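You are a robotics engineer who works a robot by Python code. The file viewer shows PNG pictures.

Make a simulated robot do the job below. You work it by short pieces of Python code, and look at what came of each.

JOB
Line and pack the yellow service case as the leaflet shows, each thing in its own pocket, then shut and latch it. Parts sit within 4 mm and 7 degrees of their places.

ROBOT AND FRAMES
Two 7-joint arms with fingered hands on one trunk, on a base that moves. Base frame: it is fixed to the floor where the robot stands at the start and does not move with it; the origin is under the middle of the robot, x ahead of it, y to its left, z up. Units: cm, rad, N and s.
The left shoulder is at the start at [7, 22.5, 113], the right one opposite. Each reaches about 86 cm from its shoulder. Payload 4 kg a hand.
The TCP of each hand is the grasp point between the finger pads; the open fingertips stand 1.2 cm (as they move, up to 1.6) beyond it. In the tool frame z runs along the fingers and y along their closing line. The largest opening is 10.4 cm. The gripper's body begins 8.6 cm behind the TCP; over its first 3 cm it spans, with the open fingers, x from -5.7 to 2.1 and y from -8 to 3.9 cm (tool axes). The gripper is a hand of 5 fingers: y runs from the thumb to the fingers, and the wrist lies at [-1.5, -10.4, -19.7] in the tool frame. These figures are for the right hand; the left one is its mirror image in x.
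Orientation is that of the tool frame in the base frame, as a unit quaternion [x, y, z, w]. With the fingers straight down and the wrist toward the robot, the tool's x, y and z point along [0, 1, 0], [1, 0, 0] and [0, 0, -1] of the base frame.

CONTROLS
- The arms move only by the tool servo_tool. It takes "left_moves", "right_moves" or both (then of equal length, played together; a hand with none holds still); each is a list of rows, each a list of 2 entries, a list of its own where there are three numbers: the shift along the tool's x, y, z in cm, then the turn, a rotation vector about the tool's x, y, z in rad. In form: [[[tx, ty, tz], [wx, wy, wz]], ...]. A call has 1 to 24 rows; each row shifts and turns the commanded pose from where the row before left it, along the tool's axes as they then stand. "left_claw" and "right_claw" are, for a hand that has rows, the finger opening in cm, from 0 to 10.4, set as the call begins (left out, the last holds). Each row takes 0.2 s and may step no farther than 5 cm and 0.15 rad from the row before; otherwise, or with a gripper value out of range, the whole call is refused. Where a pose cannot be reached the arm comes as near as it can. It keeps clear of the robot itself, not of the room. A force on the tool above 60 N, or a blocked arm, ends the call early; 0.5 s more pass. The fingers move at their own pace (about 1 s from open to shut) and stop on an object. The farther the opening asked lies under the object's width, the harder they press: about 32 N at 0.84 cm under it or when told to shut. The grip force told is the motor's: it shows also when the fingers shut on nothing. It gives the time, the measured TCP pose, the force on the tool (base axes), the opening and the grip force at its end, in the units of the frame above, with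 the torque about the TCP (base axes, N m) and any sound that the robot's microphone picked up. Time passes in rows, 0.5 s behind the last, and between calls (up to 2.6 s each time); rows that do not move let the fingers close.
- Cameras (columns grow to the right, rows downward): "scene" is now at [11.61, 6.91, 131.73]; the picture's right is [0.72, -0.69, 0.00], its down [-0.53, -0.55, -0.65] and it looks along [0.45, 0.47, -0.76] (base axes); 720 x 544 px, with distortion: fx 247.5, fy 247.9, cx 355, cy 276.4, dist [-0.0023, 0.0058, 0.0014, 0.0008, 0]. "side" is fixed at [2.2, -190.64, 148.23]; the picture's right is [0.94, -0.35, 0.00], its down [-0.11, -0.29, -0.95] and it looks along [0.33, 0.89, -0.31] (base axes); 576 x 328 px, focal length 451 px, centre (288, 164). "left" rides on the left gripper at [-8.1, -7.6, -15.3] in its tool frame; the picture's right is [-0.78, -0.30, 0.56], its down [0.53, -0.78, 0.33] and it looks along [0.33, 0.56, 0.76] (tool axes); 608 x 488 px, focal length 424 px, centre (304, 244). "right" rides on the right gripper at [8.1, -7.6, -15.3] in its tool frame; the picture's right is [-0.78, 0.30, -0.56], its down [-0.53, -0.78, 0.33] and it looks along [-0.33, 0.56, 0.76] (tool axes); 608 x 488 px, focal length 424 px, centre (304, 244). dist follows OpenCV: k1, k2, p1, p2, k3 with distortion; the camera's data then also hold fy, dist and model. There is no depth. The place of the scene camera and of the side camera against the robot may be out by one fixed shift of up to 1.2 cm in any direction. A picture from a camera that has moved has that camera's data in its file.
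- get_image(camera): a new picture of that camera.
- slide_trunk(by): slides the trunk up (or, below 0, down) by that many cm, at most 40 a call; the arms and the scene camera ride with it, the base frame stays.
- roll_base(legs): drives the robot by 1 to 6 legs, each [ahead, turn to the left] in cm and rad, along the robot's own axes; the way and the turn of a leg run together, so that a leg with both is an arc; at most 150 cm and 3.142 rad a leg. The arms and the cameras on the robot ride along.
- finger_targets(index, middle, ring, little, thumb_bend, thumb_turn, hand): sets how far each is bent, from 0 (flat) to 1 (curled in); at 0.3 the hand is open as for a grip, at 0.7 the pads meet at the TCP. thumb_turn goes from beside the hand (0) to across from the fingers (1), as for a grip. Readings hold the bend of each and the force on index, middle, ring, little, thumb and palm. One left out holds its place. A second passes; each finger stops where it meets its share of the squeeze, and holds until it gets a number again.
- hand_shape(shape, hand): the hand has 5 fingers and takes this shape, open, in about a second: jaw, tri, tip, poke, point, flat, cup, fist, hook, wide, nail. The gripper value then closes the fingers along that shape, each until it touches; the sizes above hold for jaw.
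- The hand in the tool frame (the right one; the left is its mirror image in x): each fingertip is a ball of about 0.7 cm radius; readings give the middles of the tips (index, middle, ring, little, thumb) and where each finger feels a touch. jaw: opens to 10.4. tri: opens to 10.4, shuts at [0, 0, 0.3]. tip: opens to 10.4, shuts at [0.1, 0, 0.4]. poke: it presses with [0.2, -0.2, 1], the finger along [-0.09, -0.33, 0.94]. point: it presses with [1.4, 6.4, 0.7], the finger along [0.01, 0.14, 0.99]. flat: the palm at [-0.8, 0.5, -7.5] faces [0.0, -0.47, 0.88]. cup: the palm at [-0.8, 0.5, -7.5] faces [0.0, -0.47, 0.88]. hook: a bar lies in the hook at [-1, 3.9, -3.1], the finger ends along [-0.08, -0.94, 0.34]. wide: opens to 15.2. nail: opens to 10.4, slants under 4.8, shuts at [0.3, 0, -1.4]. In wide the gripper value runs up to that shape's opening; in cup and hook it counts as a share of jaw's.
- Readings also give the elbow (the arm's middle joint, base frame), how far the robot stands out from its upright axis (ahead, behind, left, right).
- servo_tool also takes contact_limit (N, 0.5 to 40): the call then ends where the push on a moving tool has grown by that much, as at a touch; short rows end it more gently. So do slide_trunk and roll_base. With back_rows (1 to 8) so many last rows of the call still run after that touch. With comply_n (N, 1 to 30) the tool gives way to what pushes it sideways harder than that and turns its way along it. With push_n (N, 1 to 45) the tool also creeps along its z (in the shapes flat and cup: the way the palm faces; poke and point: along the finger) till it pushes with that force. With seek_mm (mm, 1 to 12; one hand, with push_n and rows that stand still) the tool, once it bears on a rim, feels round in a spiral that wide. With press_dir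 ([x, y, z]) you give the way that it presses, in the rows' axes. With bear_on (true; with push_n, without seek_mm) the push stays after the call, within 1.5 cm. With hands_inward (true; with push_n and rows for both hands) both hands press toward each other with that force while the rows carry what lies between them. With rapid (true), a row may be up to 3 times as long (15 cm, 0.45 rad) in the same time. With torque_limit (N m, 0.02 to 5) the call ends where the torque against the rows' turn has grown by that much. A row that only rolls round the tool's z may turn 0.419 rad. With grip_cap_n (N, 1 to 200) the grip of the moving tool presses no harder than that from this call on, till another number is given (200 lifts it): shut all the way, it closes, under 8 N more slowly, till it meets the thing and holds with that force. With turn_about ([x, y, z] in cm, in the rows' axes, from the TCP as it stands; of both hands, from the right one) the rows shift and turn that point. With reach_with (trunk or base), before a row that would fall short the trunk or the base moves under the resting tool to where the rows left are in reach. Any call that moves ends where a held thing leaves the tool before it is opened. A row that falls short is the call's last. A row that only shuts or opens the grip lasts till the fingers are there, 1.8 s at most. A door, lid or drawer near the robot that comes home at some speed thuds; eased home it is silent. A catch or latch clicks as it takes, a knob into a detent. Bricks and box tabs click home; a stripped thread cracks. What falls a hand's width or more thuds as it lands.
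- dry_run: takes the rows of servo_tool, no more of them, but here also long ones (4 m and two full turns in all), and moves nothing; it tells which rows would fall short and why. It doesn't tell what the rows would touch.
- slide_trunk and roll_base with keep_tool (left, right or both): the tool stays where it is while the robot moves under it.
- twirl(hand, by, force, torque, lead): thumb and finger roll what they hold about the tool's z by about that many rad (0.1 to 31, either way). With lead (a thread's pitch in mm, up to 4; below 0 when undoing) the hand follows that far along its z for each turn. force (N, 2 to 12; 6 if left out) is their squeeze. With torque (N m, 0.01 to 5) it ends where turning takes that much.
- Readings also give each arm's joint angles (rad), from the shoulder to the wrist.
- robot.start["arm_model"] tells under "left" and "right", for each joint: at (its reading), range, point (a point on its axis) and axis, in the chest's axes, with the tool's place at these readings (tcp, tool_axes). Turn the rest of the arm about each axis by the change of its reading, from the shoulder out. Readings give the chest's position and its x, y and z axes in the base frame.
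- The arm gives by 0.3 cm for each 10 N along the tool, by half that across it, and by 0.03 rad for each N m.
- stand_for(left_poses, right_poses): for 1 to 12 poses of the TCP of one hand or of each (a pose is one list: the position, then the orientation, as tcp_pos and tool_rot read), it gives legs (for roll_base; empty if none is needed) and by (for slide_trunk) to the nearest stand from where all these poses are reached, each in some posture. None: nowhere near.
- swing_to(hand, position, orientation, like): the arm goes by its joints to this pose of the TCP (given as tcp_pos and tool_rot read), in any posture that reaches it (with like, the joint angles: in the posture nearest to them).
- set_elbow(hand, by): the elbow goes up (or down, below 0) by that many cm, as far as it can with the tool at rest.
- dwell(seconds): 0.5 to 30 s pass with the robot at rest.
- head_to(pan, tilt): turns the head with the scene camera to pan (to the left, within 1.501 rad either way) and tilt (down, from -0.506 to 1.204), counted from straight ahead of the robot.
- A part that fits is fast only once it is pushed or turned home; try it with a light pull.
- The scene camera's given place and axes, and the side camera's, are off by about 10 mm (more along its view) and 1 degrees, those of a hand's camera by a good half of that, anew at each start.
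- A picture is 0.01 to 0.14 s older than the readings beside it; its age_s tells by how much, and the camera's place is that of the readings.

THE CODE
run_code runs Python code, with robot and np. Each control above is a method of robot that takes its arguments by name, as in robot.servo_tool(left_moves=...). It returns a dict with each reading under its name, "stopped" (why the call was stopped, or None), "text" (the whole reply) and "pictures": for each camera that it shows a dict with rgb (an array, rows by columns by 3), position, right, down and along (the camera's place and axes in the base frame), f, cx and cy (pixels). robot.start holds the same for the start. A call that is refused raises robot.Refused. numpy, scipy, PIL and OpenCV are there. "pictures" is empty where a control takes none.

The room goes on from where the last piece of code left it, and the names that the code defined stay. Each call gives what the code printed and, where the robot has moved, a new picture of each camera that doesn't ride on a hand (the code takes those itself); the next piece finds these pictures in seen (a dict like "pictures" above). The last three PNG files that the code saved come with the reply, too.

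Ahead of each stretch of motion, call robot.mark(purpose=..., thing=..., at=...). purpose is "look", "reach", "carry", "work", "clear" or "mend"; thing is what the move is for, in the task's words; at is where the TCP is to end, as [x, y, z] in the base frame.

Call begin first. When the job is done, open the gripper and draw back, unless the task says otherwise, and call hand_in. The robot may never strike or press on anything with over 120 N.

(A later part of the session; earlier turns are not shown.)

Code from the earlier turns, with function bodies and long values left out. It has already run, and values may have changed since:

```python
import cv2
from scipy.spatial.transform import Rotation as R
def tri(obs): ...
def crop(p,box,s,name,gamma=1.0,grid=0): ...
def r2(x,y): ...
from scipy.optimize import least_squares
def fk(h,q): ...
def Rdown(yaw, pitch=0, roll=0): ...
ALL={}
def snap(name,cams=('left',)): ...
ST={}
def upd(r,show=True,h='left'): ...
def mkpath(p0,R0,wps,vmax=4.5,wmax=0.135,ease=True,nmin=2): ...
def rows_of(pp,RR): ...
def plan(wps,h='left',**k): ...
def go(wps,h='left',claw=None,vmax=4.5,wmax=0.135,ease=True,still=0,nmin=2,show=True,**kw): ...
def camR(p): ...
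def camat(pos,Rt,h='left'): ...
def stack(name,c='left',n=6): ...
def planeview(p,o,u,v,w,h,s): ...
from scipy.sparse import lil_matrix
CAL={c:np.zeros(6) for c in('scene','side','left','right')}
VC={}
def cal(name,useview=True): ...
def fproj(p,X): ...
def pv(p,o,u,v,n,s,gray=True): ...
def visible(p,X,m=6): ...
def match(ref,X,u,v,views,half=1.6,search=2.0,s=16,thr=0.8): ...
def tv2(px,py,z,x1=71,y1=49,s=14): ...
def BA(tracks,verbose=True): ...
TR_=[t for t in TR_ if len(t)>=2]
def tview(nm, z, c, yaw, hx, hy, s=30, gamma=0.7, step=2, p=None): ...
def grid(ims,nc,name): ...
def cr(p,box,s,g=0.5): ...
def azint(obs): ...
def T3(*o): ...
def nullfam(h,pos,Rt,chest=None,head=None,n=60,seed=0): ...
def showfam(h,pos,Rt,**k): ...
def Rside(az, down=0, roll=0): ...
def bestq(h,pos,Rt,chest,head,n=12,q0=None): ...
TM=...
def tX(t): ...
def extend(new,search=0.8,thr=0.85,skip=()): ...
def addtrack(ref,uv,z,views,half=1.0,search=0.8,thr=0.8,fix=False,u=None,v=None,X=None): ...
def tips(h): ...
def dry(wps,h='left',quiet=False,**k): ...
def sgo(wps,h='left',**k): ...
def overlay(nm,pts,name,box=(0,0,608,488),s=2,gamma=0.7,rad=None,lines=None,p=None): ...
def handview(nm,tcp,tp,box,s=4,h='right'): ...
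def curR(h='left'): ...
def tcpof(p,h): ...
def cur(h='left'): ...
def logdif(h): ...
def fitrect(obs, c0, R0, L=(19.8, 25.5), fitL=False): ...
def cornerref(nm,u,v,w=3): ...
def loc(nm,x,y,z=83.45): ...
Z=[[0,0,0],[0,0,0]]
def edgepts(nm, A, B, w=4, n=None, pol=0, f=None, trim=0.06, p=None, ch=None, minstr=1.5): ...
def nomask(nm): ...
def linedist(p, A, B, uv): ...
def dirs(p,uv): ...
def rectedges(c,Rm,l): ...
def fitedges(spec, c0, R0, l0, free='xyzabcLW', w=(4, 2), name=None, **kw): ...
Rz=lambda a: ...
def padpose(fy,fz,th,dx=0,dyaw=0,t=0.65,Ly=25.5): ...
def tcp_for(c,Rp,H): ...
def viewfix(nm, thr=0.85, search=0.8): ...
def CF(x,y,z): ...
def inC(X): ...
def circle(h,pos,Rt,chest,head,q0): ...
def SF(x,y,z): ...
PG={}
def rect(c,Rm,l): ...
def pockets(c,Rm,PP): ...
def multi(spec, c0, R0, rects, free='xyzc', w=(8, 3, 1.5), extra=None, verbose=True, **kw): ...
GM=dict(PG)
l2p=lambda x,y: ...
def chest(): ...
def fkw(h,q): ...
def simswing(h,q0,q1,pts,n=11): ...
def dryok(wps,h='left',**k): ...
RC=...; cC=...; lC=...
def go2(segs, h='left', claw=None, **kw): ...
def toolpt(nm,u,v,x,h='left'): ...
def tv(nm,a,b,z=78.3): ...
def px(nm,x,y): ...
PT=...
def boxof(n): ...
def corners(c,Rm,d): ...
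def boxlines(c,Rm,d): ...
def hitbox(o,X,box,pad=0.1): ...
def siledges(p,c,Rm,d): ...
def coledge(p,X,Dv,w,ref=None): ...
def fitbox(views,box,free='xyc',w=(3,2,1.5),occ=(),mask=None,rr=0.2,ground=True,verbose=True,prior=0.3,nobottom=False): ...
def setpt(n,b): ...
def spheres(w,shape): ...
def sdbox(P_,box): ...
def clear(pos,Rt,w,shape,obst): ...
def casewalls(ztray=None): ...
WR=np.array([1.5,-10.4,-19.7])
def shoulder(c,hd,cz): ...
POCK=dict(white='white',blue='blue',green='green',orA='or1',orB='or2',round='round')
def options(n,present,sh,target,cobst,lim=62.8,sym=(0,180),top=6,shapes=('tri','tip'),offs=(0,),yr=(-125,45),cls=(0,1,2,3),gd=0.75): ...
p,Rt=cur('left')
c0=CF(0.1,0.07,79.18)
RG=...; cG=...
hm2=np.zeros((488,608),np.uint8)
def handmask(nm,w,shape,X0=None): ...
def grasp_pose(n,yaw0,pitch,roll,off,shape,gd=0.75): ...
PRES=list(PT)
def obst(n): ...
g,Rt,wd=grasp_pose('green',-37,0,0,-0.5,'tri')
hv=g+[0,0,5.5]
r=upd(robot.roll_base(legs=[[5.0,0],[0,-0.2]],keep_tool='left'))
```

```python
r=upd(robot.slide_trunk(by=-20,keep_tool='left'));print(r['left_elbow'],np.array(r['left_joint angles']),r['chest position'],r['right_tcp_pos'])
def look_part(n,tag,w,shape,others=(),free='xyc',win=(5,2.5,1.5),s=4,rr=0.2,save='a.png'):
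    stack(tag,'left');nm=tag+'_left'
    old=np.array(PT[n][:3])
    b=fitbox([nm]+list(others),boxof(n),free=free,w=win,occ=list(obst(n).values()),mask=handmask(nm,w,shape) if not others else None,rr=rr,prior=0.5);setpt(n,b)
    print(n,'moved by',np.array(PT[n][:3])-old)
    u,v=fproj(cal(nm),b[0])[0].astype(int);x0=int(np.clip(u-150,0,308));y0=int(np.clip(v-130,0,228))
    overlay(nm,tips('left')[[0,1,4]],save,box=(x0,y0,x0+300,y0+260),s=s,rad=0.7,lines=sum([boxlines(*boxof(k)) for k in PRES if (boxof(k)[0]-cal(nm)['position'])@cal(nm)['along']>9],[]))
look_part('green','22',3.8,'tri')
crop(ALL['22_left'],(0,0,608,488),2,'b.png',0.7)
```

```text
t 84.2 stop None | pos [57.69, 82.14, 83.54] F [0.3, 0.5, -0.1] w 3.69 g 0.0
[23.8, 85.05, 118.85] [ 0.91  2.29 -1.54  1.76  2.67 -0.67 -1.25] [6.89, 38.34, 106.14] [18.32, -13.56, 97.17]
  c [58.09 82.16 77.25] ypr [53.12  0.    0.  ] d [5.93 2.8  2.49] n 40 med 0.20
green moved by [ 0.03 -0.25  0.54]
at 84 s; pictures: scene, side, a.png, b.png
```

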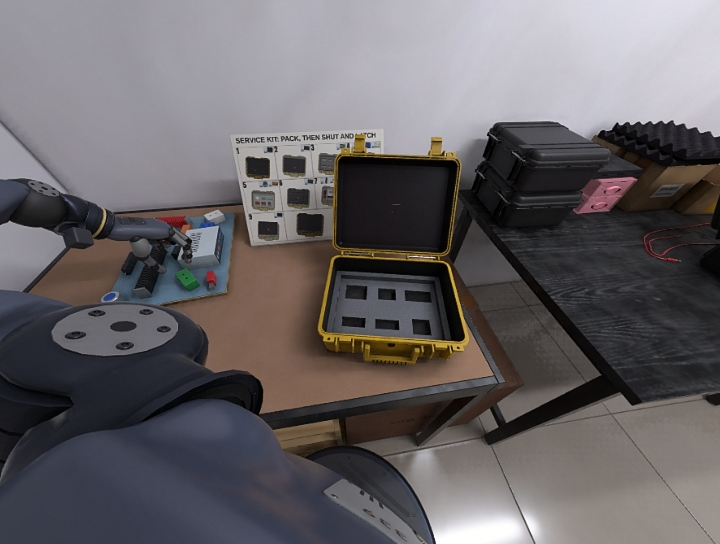

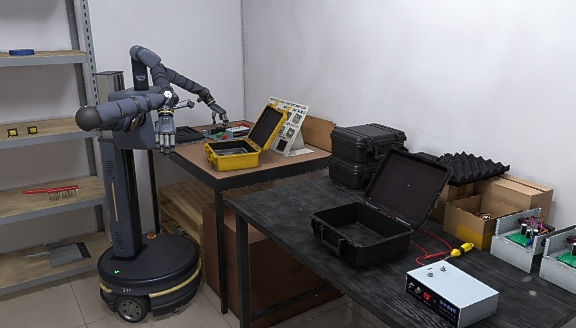

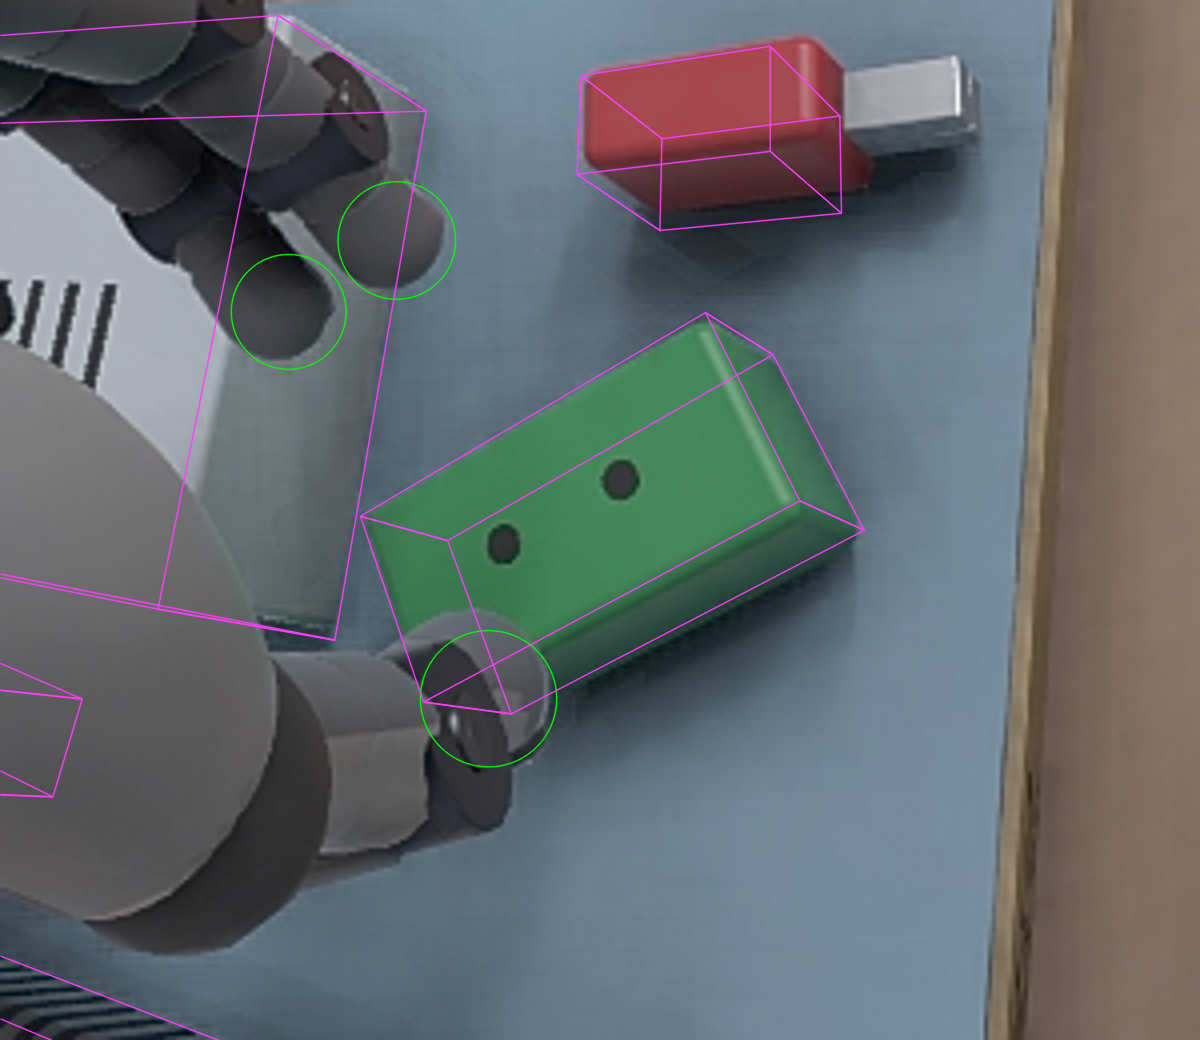

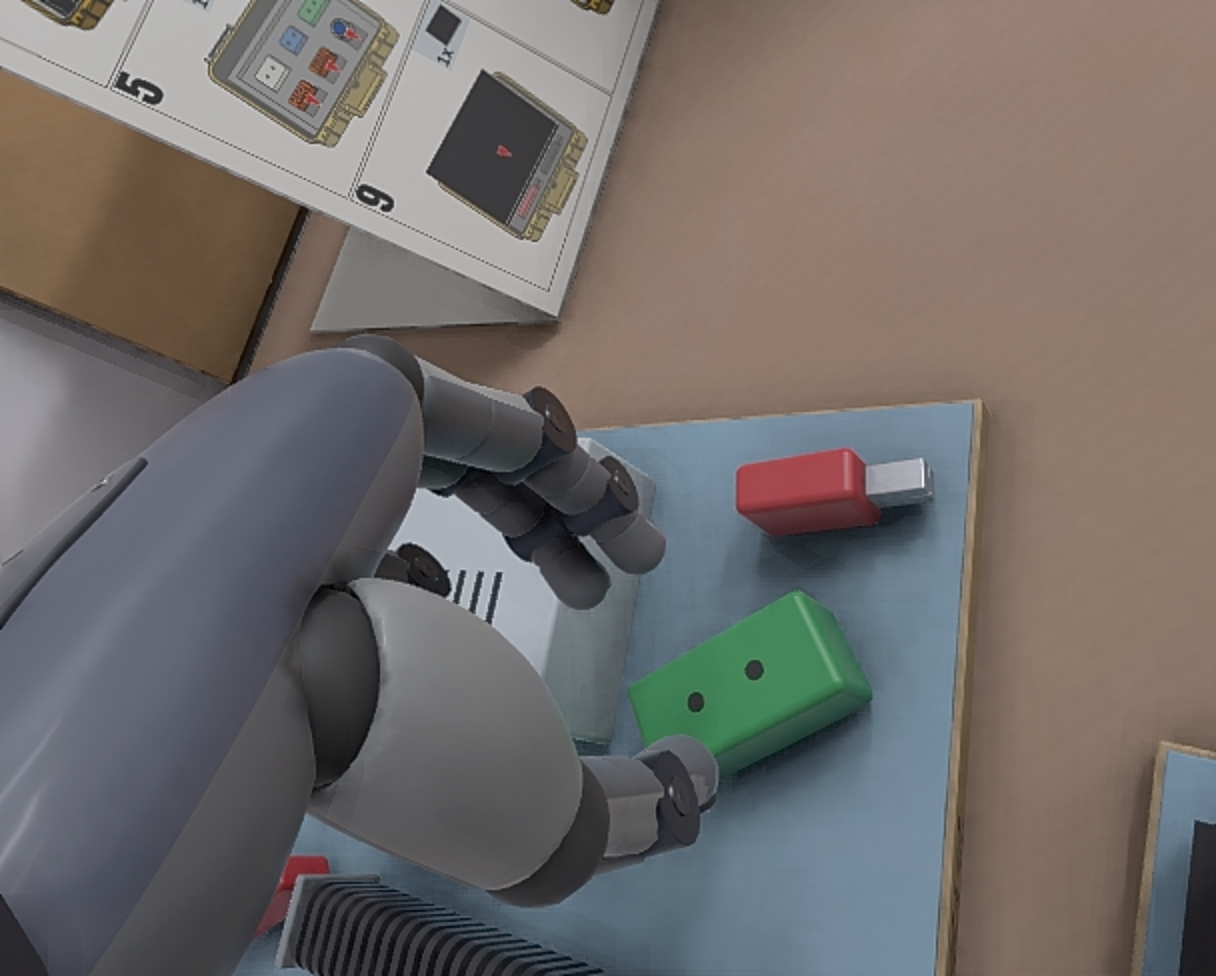

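```python
for m in TM: m.pop('X',None)
extend(['22_left','21_left'],thr=0.85)
addtrack('22_left',(362,343),78.5,['3_left','14_scene','5_scene'],half=1.5)
addtrack('22_left',(490,200),76,['3_left','14_scene','5_scene','6_right','0_left'],half=1.2,fix=True)
p_,R_=tcpof(ALL['22_left'],'left');T_=np.array(ST['left_fingertips'])[:2]
TIPC=[(T_,fproj(cal('22_left',False),T_@R_.T+p_)+[-2.7,-2.0])]
import inspect
def BA(tracks,verbose=True):
    names=sorted({n for t in tracks for n in t}); cams=list(CAL)
    X0=np.array([tri([(cal(n),*uv) for n,uv in t.items()])[0] for t in tracks])
    nc,nv=6*len(cams),6*len(names)
    by={n:([i for i,t in enumerate(tracks) if n in t],np.array([t[n] for t in tracks if n in t])) for n in names}
    sc_={'scene':[1,1,1.3,.017,.017,.017],'side':[1.2,1.2,1.5,.017,.017,.017],'left':[.5,.5,.7,.01,.01,.01],'right':[.5,.5,.7,.01,.01,.01]}
    sv=lambda n: np.array([.07]*3+[.002]*3) if ALL[n]['cam'] in('left','right') else np.array([.12]*3+[.003]*3)
    pt_,Rt_=tcpof(ALL['22_left'],'left')
    def setp(x):
        for i,c in enumerate(cams): CAL[c]=x[6*i:6*i+6].copy()
        for i,n in enumerate(names): VC[n]=x[nc+6*i:nc+6*i+6].copy()
        return x[nc+nv:].reshape(-1,3)
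    def f(x):
        X=setp(x); r=[]
        for n in names:
            e=(fproj(cal(n),X[by[n][0]])-by[n][1])/0.4
            nn_=np.linalg.norm(e,axis=1,keepdims=True)+1e-9
            r.append((e*np.sqrt(2*np.log1p(nn_**2/2))/nn_).ravel())
        r+= [CAL[c]/sc_[c] for c in cams]+[VC[n]/sv(n) for n in names]
        r.append(((fproj(cal('22_left',False),TIPC[0][0]@Rt_.T+pt_)-TIPC[0][1])/2.0).ravel())
        return np.concatenate(r)
    x0=np.r_[np.concatenate([CAL[c] for c in cams]),np.concatenate([VC.get(n,np.zeros(6)) for n in names]),X0.ravel()]
    m=len(f(x0)); J=lil_matrix((m,len(x0)),dtype=int);k=0
    for j,n in enumerate(names):
        ci=cams.index(ALL[n]['cam'])
        for i in by[n][0]:
            J[k:k+2,6*ci:6*ci+6]=1;J[k:k+2,nc+6*j:nc+6*j+6]=1;J[k:k+2,nc+nv+3*i:nc+nv+3*i+3]=1;k+=2
    for i in range(nc+nv): J[k+i,i]=1
    J[m-4:,12:18]=1
    from scipy.optimize._numdiff import approx_derivative,group_columns
    G=group_columns(J)
    jac=lambda x: approx_derivative(f,x,method='2-point',abs_step=1e-6,sparsity=(J,G)).toarray()
    s=least_squares(f,x0,jac=jac,x_scale='jac',max_nfev=40)
    X=setp(s.x); sd_=np.sqrt(np.diag(np.linalg.pinv(s.jac.T@s.jac)))
    for i,c in enumerate(cams): print(c,CAL[c][:3],np.degrees(CAL[c][3:]),'+-',sd_[6*i:6*i+3],np.degrees(sd_[6*i+3:6*i+6]))
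    print('tips',s.fun[-4:]*2)
    for n in names:
        if 'left' in n: print('  ',n,len(by[n][0]),'med %.2f'%np.median(np.linalg.norm(fproj(cal(n),X[by[n][0]])-by[n][1],axis=1)),VC[n][:3],np.degrees(VC[n][3:]))
    return X
X=BA(TR_);print(X[-2:])
cC,RC,lC=fitedges({n:[0,1,2,3] for n in['0_left','3_right','0_right','5_right','6_right','7_right','5_scene','15_scene','14_scene']},cC,RC,lC,free='xyzcLW',w=(3,2),trim=0.1,pol=-1,ch=(0.5,0.5,-0.5))
S22=stack('22','scene');viewfix('22_scene')
sp={'21_left':{'green':[0,1,2,3],'or2':[0,1,2,3],'or1':[0,1,2,3],'white':[0,1,2,3],'blue':[0,1,2,3],'rim':[0,2],'out':[0]},'20_left':{'green':[0,1,2,3],'or2':[1,2],'round':[0,2,3],'rim':[0,1]},'22_scene':{n:[0,1,2,3] for n in PG}}
cG,RG,_=multi(sp,cG,RG,GM,free='xyzc',w=(3,1.5));print(inC(cG))
b=fitbox(['22_left','3_left','16_left','14_scene'],boxof('green'),free='xyzcLWH',ground=False,occ=list(obst('green').values()),mask=None,prior=0.3)
```

```text
added 15
(362, 343) ['22_left', '3_left', '14_scene'] (array([57.86, 82.23, 78.88]), [0.05, 0.05, 0.03])
(490, 200) ['22_left', '3_left', '14_scene', '5_scene', '6_right', '0_left'] (array([55.92, 71.89, 75.98]), [0.07, 0.03, 0.03, 0.02, 0.06, 0.05])
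scene [-0.03  1.08 -1.16] [ 0.86  0.32 -0.48] +- [0.1  0.13 0.13] [0.11 0.09 0.1 ]
side [-0.03 -0.03  0.25] [0.25 0.04 0.3 ] +- [1.16 1.16 1.49] [0.31 0.31 0.92]
left [-0.45 -0.25 -0.09] [-0.   -0.54 -0.12] +- [0.06 0.07 0.12] [0.1  0.09 0.08]
right [0.38 0.06 0.94] [0.2  0.39 0.09] +- [0.11 0.11 0.11] [0.14 0.11 0.09]
tips [1.04 0.4  1.04 0.41]
   0_left 46 med 0.09 [-0.02 -0.02  0.01] [0.05 0.07 0.04]
   15_left 5 med 0.34 [ 0.02 -0.02  0.01] [-0.04  0.04 -0.01]
   16_left 14 med 0.03 [-0.01 -0.07  0.03] [ 0.05 -0.02 -0.02]
   21_left 4 med 0.15 [-0.02  0.02  0.02] [-0.07  0.02 -0.08]
   22_left 13 med 0.11 [-0.02  0.04 -0.07] [-0.02 -0.09  0.02]
   3_left 44 med 0.06 [ 0.    0.03 -0.07] [ 0.01 -0.04  0.04]
   4_left 45 med 0.10 [-0.01 -0.01  0.04] [ 0.05 -0.04  0.03]
   5_left 23 med 0.07 [-0.  0.  0.] [ 0.    0.   -0.02]
   7_left 6 med 0.19 [-0.   -0.    0.02] [-0.03 -0.01  0.01]
[[57.91 82.31 78.61]
 [55.93 71.88 75.84]]
centre [53.04 31.07 83.63] ypr [0.69 0.   0.  ] size [20.69 27.01]
    0_left/0:28,0.2 0_left/2:26,-0.1 0_left/3:19,-0.1 3_right/0:34,-0.1 3_right/1:20,0.6 3_right/2:34,-0.1 3_right/3:21,0.1 0_right/0:26,-0.1 0_right/1:28,-0.1 5_right/0:15,0.1 5_right/2:4,0.1 5_right/3:27,-0.1 6_right/2:15,0.2 6_right/3:20,0.1 7_right/2:2,0.2 7_right/3:14,0.2 5_scene/0:17,0.0 5_scene/1:11,0.1 5_scene/2:22,0.2 5_scene/3:8,0.0 15_scene/0:13,0.2 15_scene/1:9,0.2 15_scene/2:16,0.0 15_scene/3:8,-0.1 14_scene/0:23,-0.1 14_scene/1:14,-0.1 14_scene/2:29,0.2 14_scene/3:9,-0.0
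22_scene 53 before [ 0.44 -0.31] fix [ 0.07 -0.12  0.05] [ 0.01  0.04 -0.04] med 0.1
centre [52.99 31.24 79.24] ypr [0.31 0.   0.  ] extra []
    21_l/gre0:-0.1 21_l/gre1:0.4 21_l/gre2:-0.3 21_l/gre3:-0.1 21_l/or20:-0.3 21_l/or21:-0.2 21_l/or22:-0.2 21_l/or23:-0.6 21_l/or10:-0.2 21_l/or11:-0.2 21_l/or12:-0.2 21_l/or13:-0.4 21_l/whi0:-0.1 21_l/whi1:-0.2 21_l/whi2:-0.3 21_l/whi3:-0.3 21_l/blu0:-0.2 21_l/blu1:-0.3 21_l/blu2:-0.2 21_l/blu3:0.0 21_l/rim0:-0.3 21_l/rim2:0.1 21_l/out0:-0.3 20_l/gre0:-0.3 20_l/gre1:-0.1 20_l/gre2:-0.1 20_l/gre3:1.1 20_l/or22:1.4 20_l/rou3:0.3 20_l/rim0:-0.3 20_l/rim1:-0.0 22_s/whi0:0.1 22_s/whi1:0.5 22_s/whi2:-0.2 22_s/whi3:-0.3 22_s/blu0:0.2 22_s/blu1:0.2 22_s/blu2:-0.1 22_s/blu3:-0.4 22_s/gre0:0.0 22_s/gre1:0.4 22_s/gre2:-0.4 22_s/gre3:-0.3 22_s/or10:0.3 22_s/or11:0.6 22_s/or12:-0.3 22_s/or13:-0.4 22_s/or20:0.3 22_s/or21:0.5 22_s/or22:-0.3 22_s/or23:-0.8 22_s/rou0:0.3 22_s/rou1:0.4 22_s/rou2:-0.2 22_s/rou3:-0.5
[-0.05  0.17 79.24]
  c [57.93 82.26 77.33] ypr [53.09  0.    0.  ] d [5.85 2.71 2.76] n 105 med 0.22
at 84 s; pictures: none, as the robot has not moved
```

```python
ZM=75.92
for k in PT: PT[k][5]+=0.08
setpt('green',b);PT['green'][5]=2.75
HELD={}
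def grip(n,yaw,pitch,roll,off,shape,gd=0.6,cap=10,extra=0.9,lim=4):
    g,Rt,wd=grasp_pose(n,yaw,pitch,roll,off,shape,gd)
    print('clearance',clear(g,Rt,wd+extra,shape,obst(n)))
    robot.mark(purpose="reach",thing=NAMES[n],at=g.tolist())
    p,_=cur('left')
    r=go2([([(g+[0,0,min(2.2,max(0.8,p[2]-g[2]-1))],Rt)],1.2,0.1),([(g+[0,0,0.3],Rt)],0.7,0.1),([(g,Rt)],0.3,0.1)],contact_limit=lim)
    if r['stopped'] or max(r['left_finger forces'])>1.5: print('TOUCH before closing');return False
    r=upd(robot.servo_tool(left_moves=[Z],left_claw=0,grip_cap_n=cap))
    print('  ff',r['left_finger forces'],'tips',np.array(r['left_fingertips'])[[0,1,4]].tolist(),r.get('left_touch'))
    p,Rt=cur('left');c,Rm,d=boxof(n)
    h0=Rt.T@(c-p);tp=np.array(r['left_fingertips'])
    HELD.update(n=n,t=h0,R=Rt.T@Rm,d=d,wd=wd,shape=shape)
    return r['left_finger forces'][4]>cap*0.5 and r['left_gripper_width']>wd-1.3
NAMES=dict(green='green plug',white='white plug',blue='blue plug',orA='orange connector',orB='orange connector',round='round blue-topped part',rcoil='red lead',bcoil='black lead',inst='meter',rprobe='red probe',bprobe='black probe',rclip='red clip',bclip='black clip')
def target(n,dz,flip=0,tray=None):
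    c_,R_,PP,depth=tray or (cG,RG,PG,1.47)
    a,l=PP[POCK[n]];Rp=R_@Rz(flip)
    return c_+R_@a+[0,0,-depth+HELD['d'][2]/2+dz],Rp
def held_pose():
    p,Rt=cur('left');return p+Rt@HELD['t'],Rt@HELD['R'],HELD['d']
def tcp_held(c,Rp): return tcp_for(c,Rp,(HELD['t'],HELD['R']))
ok=grip('green',-37,0,5,-0.3,'tri');print(ok)
if ok:
    p,Rt=cur('left');hv=tcp_held(*target('green',1.47+1.3,90))
    wps=[(p+[0,0,4.5],Rt),(np.array([55,62,89.5]),Rdown(-20,0,5)),(hv[0]+[-1.5,11,7.5],hv[1]),(hv[0]+[-0.3,1.5,3.5],hv[1]),hv]
    robot.mark(purpose="carry",thing="green plug",at=hv[0].tolist())
    PRES.remove('green')
    r=sgo(wps,vmax=4.6)
    stack('23','left')
    overlay('23_left',None,'a.png',lines=[rect(cG+RG@a,RG,l) for a,l in GM.values()]+boxlines(*held_pose()),gamma=0.55);
```

```text
clearance (np.float64(0.6543233154842603), 'rclip')
t 86.8 stop None | pos [57.68, 81.94, 78.26] F [0.4, 1.3, -0.8] w 3.69 g 0.0
   err [-0.05 -0.12 -0.13] [ 0.04  0.02 -0.05] ff [0.0, 0.0, 0.0, 0.0, 0.1, 0.0] T [-0.03, -0.01, -0.02]
t 88.1 stop None | pos [57.67, 81.93, 78.26] F [0.1, -0.3, 0.2] w 2.63 g 9.4
  ff [5.0, 4.4, 0.1, 0.0, 9.3, 0.0] tips [[-0.79, 1.99, 0.42], [0.89, 2.03, 0.43], [0.06, -2.06, 0.27]] [[-0.92, 1.41, 0.45], [0.84, 1.47, 0.39], None, None, [0.02, -1.45, 0.27]]
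True
19 rows: left hand would fall short: row 8, 9, 10, 11, 12, 13, 14, 15, 16, 17, 18, 19 (row 8: joint 4 at its end (1 is at the shoulder); short by 2.6 cm and 0.035 rad; another posture of the arm reaches the last pose; with reach_with the robot looks for a place from which the rows are in reach)
Traceback (most recent call last):
  File "code65", line 33, in <module>
    r=sgo(wps,vmax=4.6)
  File "code24", line 10, in sgo
    if not dry(wps,h,quiet=True): raise RuntimeError('not in reach')
                                  ^^^^^^^^^^^^^^^^^^^^^^^^^^^^^^^^^^
RuntimeError: not in reach
at 88 s; pictures: scene, side
```

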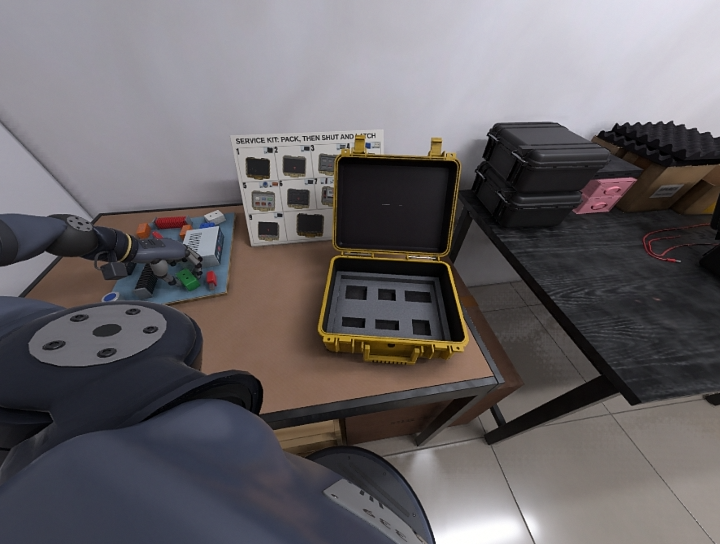

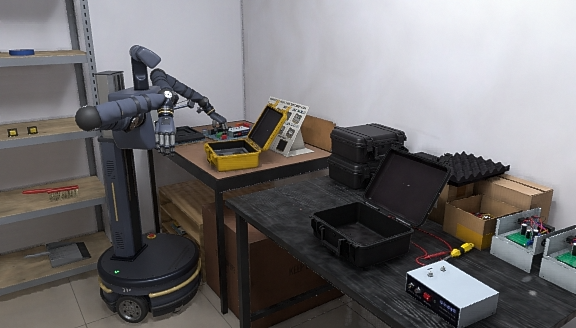

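```python
q=np.array(ST['left_joint angles'])
for j4 in(0.035,0.2,0.35,0.5,2.3,2.4,2.513):
    q[3]=j4;pt=fk('left',q)[2];print(j4,np.linalg.norm(pt[5]-pt[1]))
def shl(): return fkw('left',np.array(ST['left_joint angles']))[2][1]
print(shl())
for n,(a,l) in PG.items():
    print(n,[np.linalg.norm(cG+RG@a+[0,0,1]+Rdown(y)@WR-shl()).round(1) for y in(0.5,-89.5)],[np.linalg.norm(cG+RG@a+[0,0,6]+Rdown(y)@WR-shl()).round(1) for y in(0.5,-89.5)])
```

```text
0.035 64.05506603242772
0.2 64.07423271115046
0.35 63.71374993469674
0.5 62.99540385509526
2.3 29.842138607743067
2.4 26.97568019706507
2.513 23.658415876013112
[ 24.34  54.36 106.28]
white [np.float64(27.9), np.float64(35.8)] [np.float64(26.9), np.float64(35.0)]
blue [np.float64(32.3), np.float64(37.6)] [np.float64(31.5), np.float64(36.9)]
green [np.float64(37.8), np.float64(40.8)] [np.float64(37.1), np.float64(40.1)]
or1 [np.float64(21.6), np.float64(27.7)] [np.float64(20.4), np.float64(26.7)]
or2 [np.float64(27.1), np.float64(30.1)] [np.float64(26.2), np.float64(29.2)]
round [np.float64(33.4), np.float64(33.9)] [np.float64(32.6), np.float64(33.1)]
at 88 s; pictures: none, as the robot has not moved
```

```python
def ypr(Rt):
    M=Rt@np.array([[0,1,0],[1,0,0],[0,0,-1.]])
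    def f(a): return R.from_matrix(Rdown(*a).T@Rt).as_rotvec()
    y0=np.degrees(np.arctan2(Rt[1,1],Rt[0,1]));return least_squares(f,[y0,0,0]).x
def route(pts,R0,R1,t0=0.0,t1=1.0,yaw1=None):
    # pts incl. start; orientation blends along the length between fractions t0..t1
    pts=[np.array(x,float) for x in pts];s=np.r_[0,np.cumsum([np.linalg.norm(b-a) for a,b in zip(pts[:-1],pts[1:])])];s/=s[-1]
    a0,a1=ypr(R0),ypr(R1)
    if yaw1 is not None: a1[0]+=360*np.round((yaw1-a1[0])/360)
    out=[]
    for x,u in zip(pts[1:],s[1:]):
        k=np.clip((u-s[1]*t0)/(s[-2]*t1+1-t1-s[1]*t0),0,1) if len(pts)>2 else 1
        out.append((x,Rdown(*(a0+k*(a1-a0)))))
    out[-1]=(out[-1][0],R1);return out
def wristd(wps):
    pp,RR=mkpath(*cur('left'),wps);d=np.linalg.norm(pp+RR@WR-shl(),axis=1);return d.min().round(1),d.max().round(1),len(pp)-1
def carry_path(hv,lift=4.5,viaA=(62,62,88.5),viaB=(61,47,88)):
    p,Rt=cur('left')
    top=np.array([hv[0][0]+0.25*(viaB[0]-hv[0][0]),hv[0][1]+0.25*(viaB[1]-hv[0][1]),87.0])
    pts=[p,p+[0,0,lift]]+([viaA] if viaA is not None else [])+[viaB,top,hv[0]]
    return route(pts,Rt,hv[1],t0=1.0)
wps=carry_path(hv);print(wristd(wps))
robot.mark(purpose="carry",thing="green plug",at=hv[0].tolist())
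r=sgo(wps,vmax=4.6)
stack('23','left')
overlay('23_left',None,'a.png',lines=[rect(cG+RG@a,RG,l) for a,l in GM.values()]+boxlines(*held_pose()),gamma=0.55);
```

```text
(np.float64(27.0), np.float64(42.6), 19)
t 94.0 stop None | pos [57.84, 23.44, 81.44] F [-0.6, -0.1, -0.2] w 2.46 g 10.4
   err [0.21 0.11 0.02] [-0.14 -0.04  0.02] q [ 1.7   0.49 -1.87  1.96  1.03 -1.65  2.  ] elb [57.04, 51.71, 109.29] chest z 106.02
at 94 s; pictures: scene, side, a.png
```

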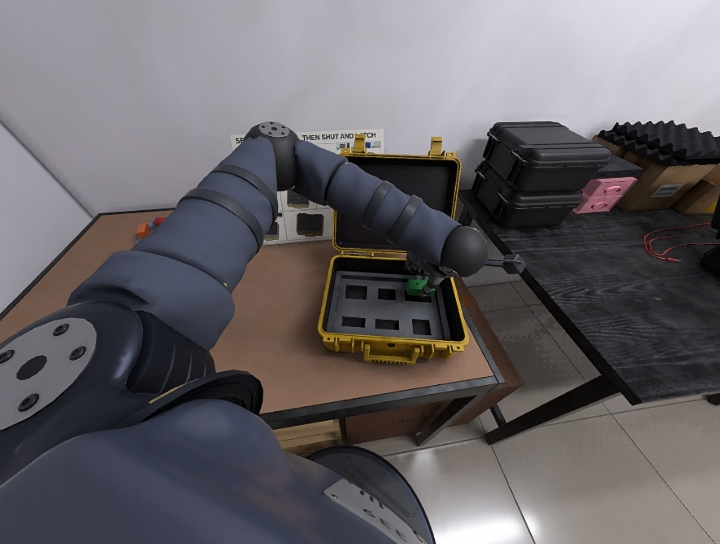

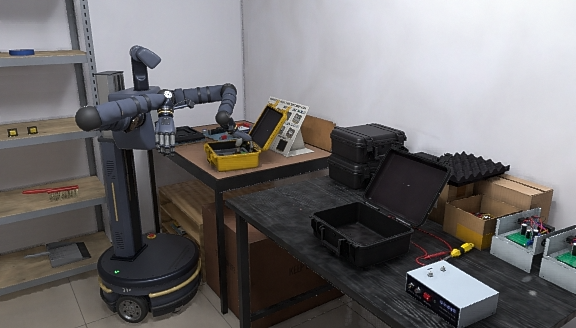

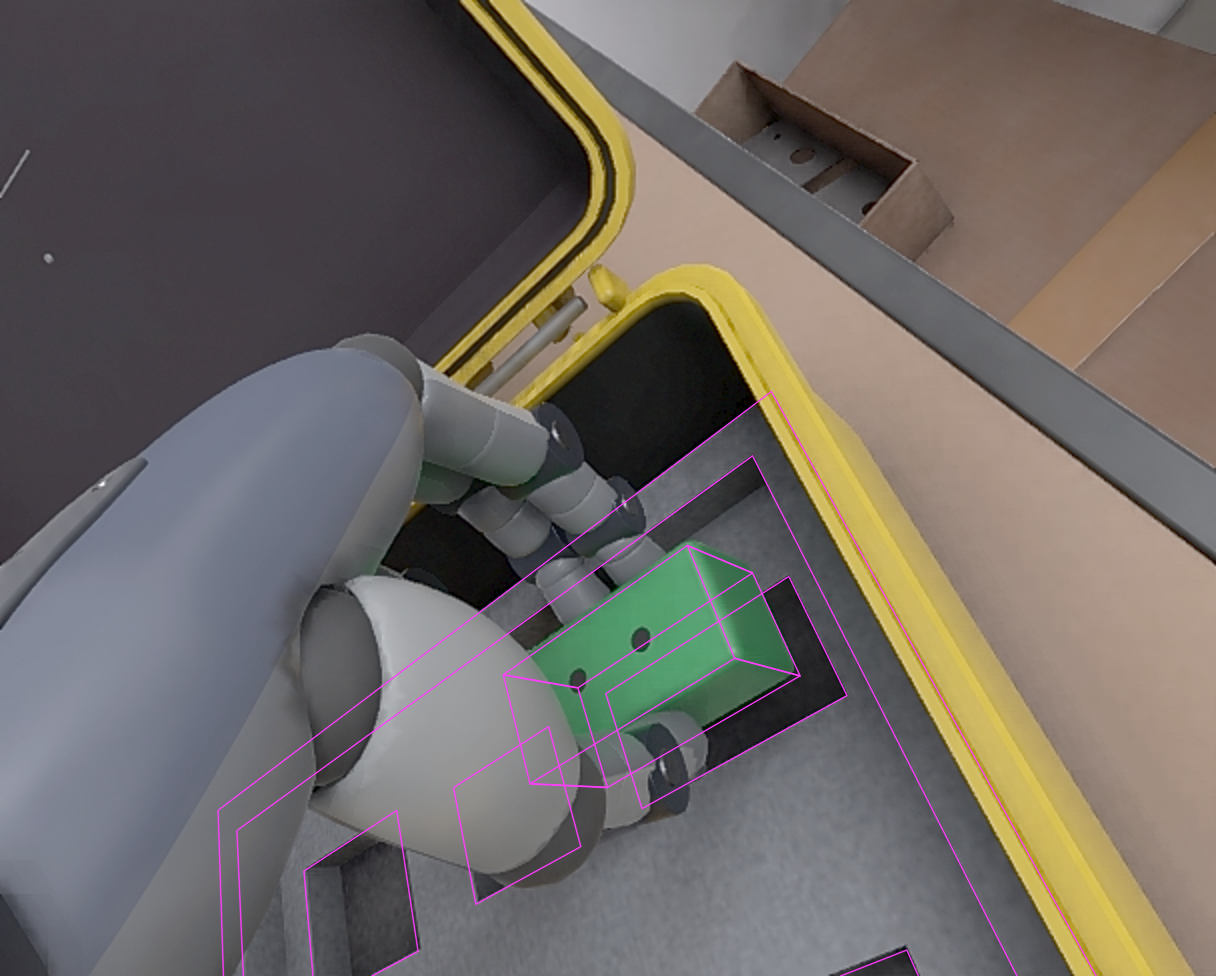

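```python
PLACED={}
def occmask(nm,w,shape,boxes):
    p=cal(nm);p_,R_=tcpof(ALL[nm],'left');S_=spheres(w,shape);m=hm2.copy()
    C_=S_[:,:3]@R_.T+p_;uv=fproj(p,C_);dz=(C_-p['position'])@p['along']
    for (u,v),z,r_ in zip(uv,dz,S_[:,3]):
        if r_<1.4: cv2.circle(m,(int(u),int(v)),int((r_+0.15)*p['f']/z),1,-1)
    for c,Rm,d in boxes:
        K=corners(c,Rm,d+0.3)
        if ((K-p['position'])@p['along']).min()>1: cv2.fillConvexPoly(m,cv2.convexHull(fproj(p,K).astype(np.int32)),1)
    K=np.array(rect(cC,RC,np.array(lC)-0.5));Q=np.concatenate([K[i]+np.linspace(0,1,20)[:,None]*(K[(i+1)%4]-K[i]) for i in range(4)])
    Q=Q[(Q-p['position'])@p['along']>1.5];m2=np.zeros_like(m);cv2.fillConvexPoly(m2,cv2.convexHull(np.clip(fproj(p,Q),-9000,9000).astype(np.int32)),1)
    return m|(1-m2)
def fit_tray(nm,w,shape,c,Rm,M,boxes,free='xyc',names=None):
    m=occmask(nm,w,shape,boxes);f=lambda e: not m[int(e[1]),int(e[0])]
    c2,R2,_=multi({nm:{n:[0,1,2,3] for n in (names or M)}},c,Rm,M,free=free,w=(4,2,1.5),f=f,n=6,verbose=False,minstr=2.0)
    print('tray shift',Rm.T@(c2-c),'yaw %.2f'%np.degrees(R.from_matrix(R2@Rm.T).as_rotvec()[2]));return c2,R2
def fit_held(nm,free='xyzabc',win=(5,2.5,1.5),prior=2.0,rr=0.2):
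    b0=held_pose();b=fitbox([nm],b0,free=free,w=win,mask=handmask(nm,HELD['wd'],HELD['shape']),ground=False,prior=prior,rr=rr)
    p,Rt=cur('left');print('held shift',b[0]-b0[0],'rot',np.degrees(R.from_matrix(b[1]@b0[1].T).as_rotvec()))
    HELD.update(t=Rt.T@(b[0]-p),R=Rt.T@b[1])
def show(nm,c,Rm,M,boxes,name='a.png',box=(200,190,500,450),s=4):
    overlay(nm,None,name,box=box,s=s,lines=[rect(c+Rm@a,Rm,l) for a,l in M.values()]+sum([boxlines(*b) for b in boxes],[]),gamma=0.55)
fit_held('23_left')
cg,Rg=fit_tray('23_left',2.7,'tri',cG,RG,GM,[held_pose()])
show('23_left',cg,Rg,GM,[held_pose()])
def seat(n,flip,tray,dz=0.25,lim=3):
    w0=tcp_held(*target(n,tray[3]+0.6,flip,tray));w1=tcp_held(*target(n,dz+0.4,flip,tray));w2=tcp_held(*target(n,dz,flip,tray))
    T_=np.array(ST['left_fingertips'])[[0,1,4]]@w2[1].T+w2[0];print('tips above plate',T_[:,2]-(tray[0][2]+tray[2][POCK[n]][0][2]))
    robot.mark(purpose="carry",thing=NAMES[n],at=w2[0].tolist())
    r=go2([([w0],0.4,0.05),([w1],0.45,0.1),([w2],0.2,0.1)],contact_limit=lim)
    c,Rm,d=held_pose();t=target(n,0,flip,tray);print('part vs seat',RC.T@(c-t[0]),np.degrees(R.from_matrix(Rm@t[1].T).as_rotvec()))
    return r,(c-t[0])[2]
```

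```text
c [57.67 23.68 80.86] ypr [91.6   3.23 -2.31] d [5.85 2.71 2.75] n 28 med 0.10
held shift [-0.07 -0.24  0.42] rot [2.4  3.31 1.21]
tray shift [ 0.03 -0.01  0.  ] yaw -0.10
at 94 s; pictures: a.png
```

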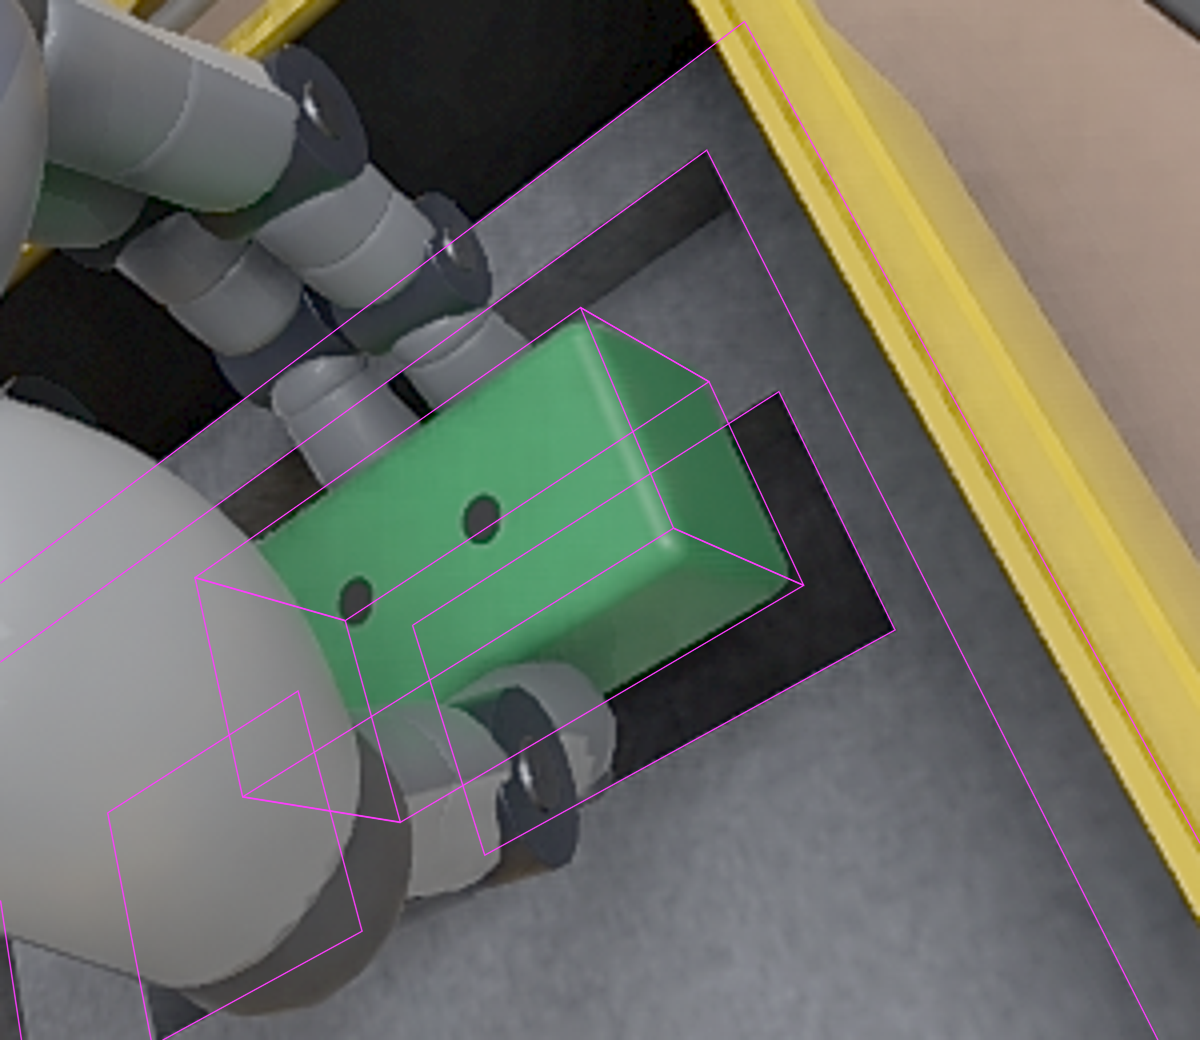

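```python
c,Rm,d=held_pose();p,Rt=cur('left')
HELD.update(t=Rt.T@(c-np.array([-0.07,-0.24,0.42])-p),R=Rt.T@R.from_rotvec(-np.array([2.4,3.31,1.21]),degrees=True).as_matrix()@Rm)
fit_held('23_left',free='xyc',prior=1.0)
S23=stack('23','scene');viewfix('23_scene')
a=overlay('23_left',None,None,box=(240,230,440,430),s=4,lines=boxlines(*held_pose()));b=overlay('23_scene',None,None,box=(395,262,445,312),s=16,lines=boxlines(*held_pose()))
grid([a,b],2,'a.png')
r,dz=seat('green',90,(cg,Rg,PG,1.47),dz=0.2)
stack('24','left');show('24_left',cg,Rg,GM,[held_pose()],'b.png')
```

```text
c [57.77 23.85 80.44] ypr [90.36 -0.04  0.14] d [5.85 2.71 2.75] n 19 med 0.05
held shift [ 0.04 -0.06  0.  ] rot [-0.   -0.    0.03]
23_scene 11 before [ 0.5  -0.45] fix [ 0.05 -0.11  0.01] [ 0.03  0.09 -0.14] med 0.15
tips above plate [0.55 0.68 0.7 ]
t 96.0 stop None | pos [57.58, 23.45, 78.89] F [0.0, 0.6, 0.0] w 2.46 g 9.9
   err [-0.1  0.  -0. ] [ 0.33 -0.02  0.05] ff [5.4, 4.3, 0.0, 0.0, 9.1, 0.1] T [-0.01, -0.04, -0.05]
part vs seat [-0.1   0.01  0.2 ] [ 0.33 -0.02  0.05]
at 96 s; pictures: scene, side, a.png, b.png
```

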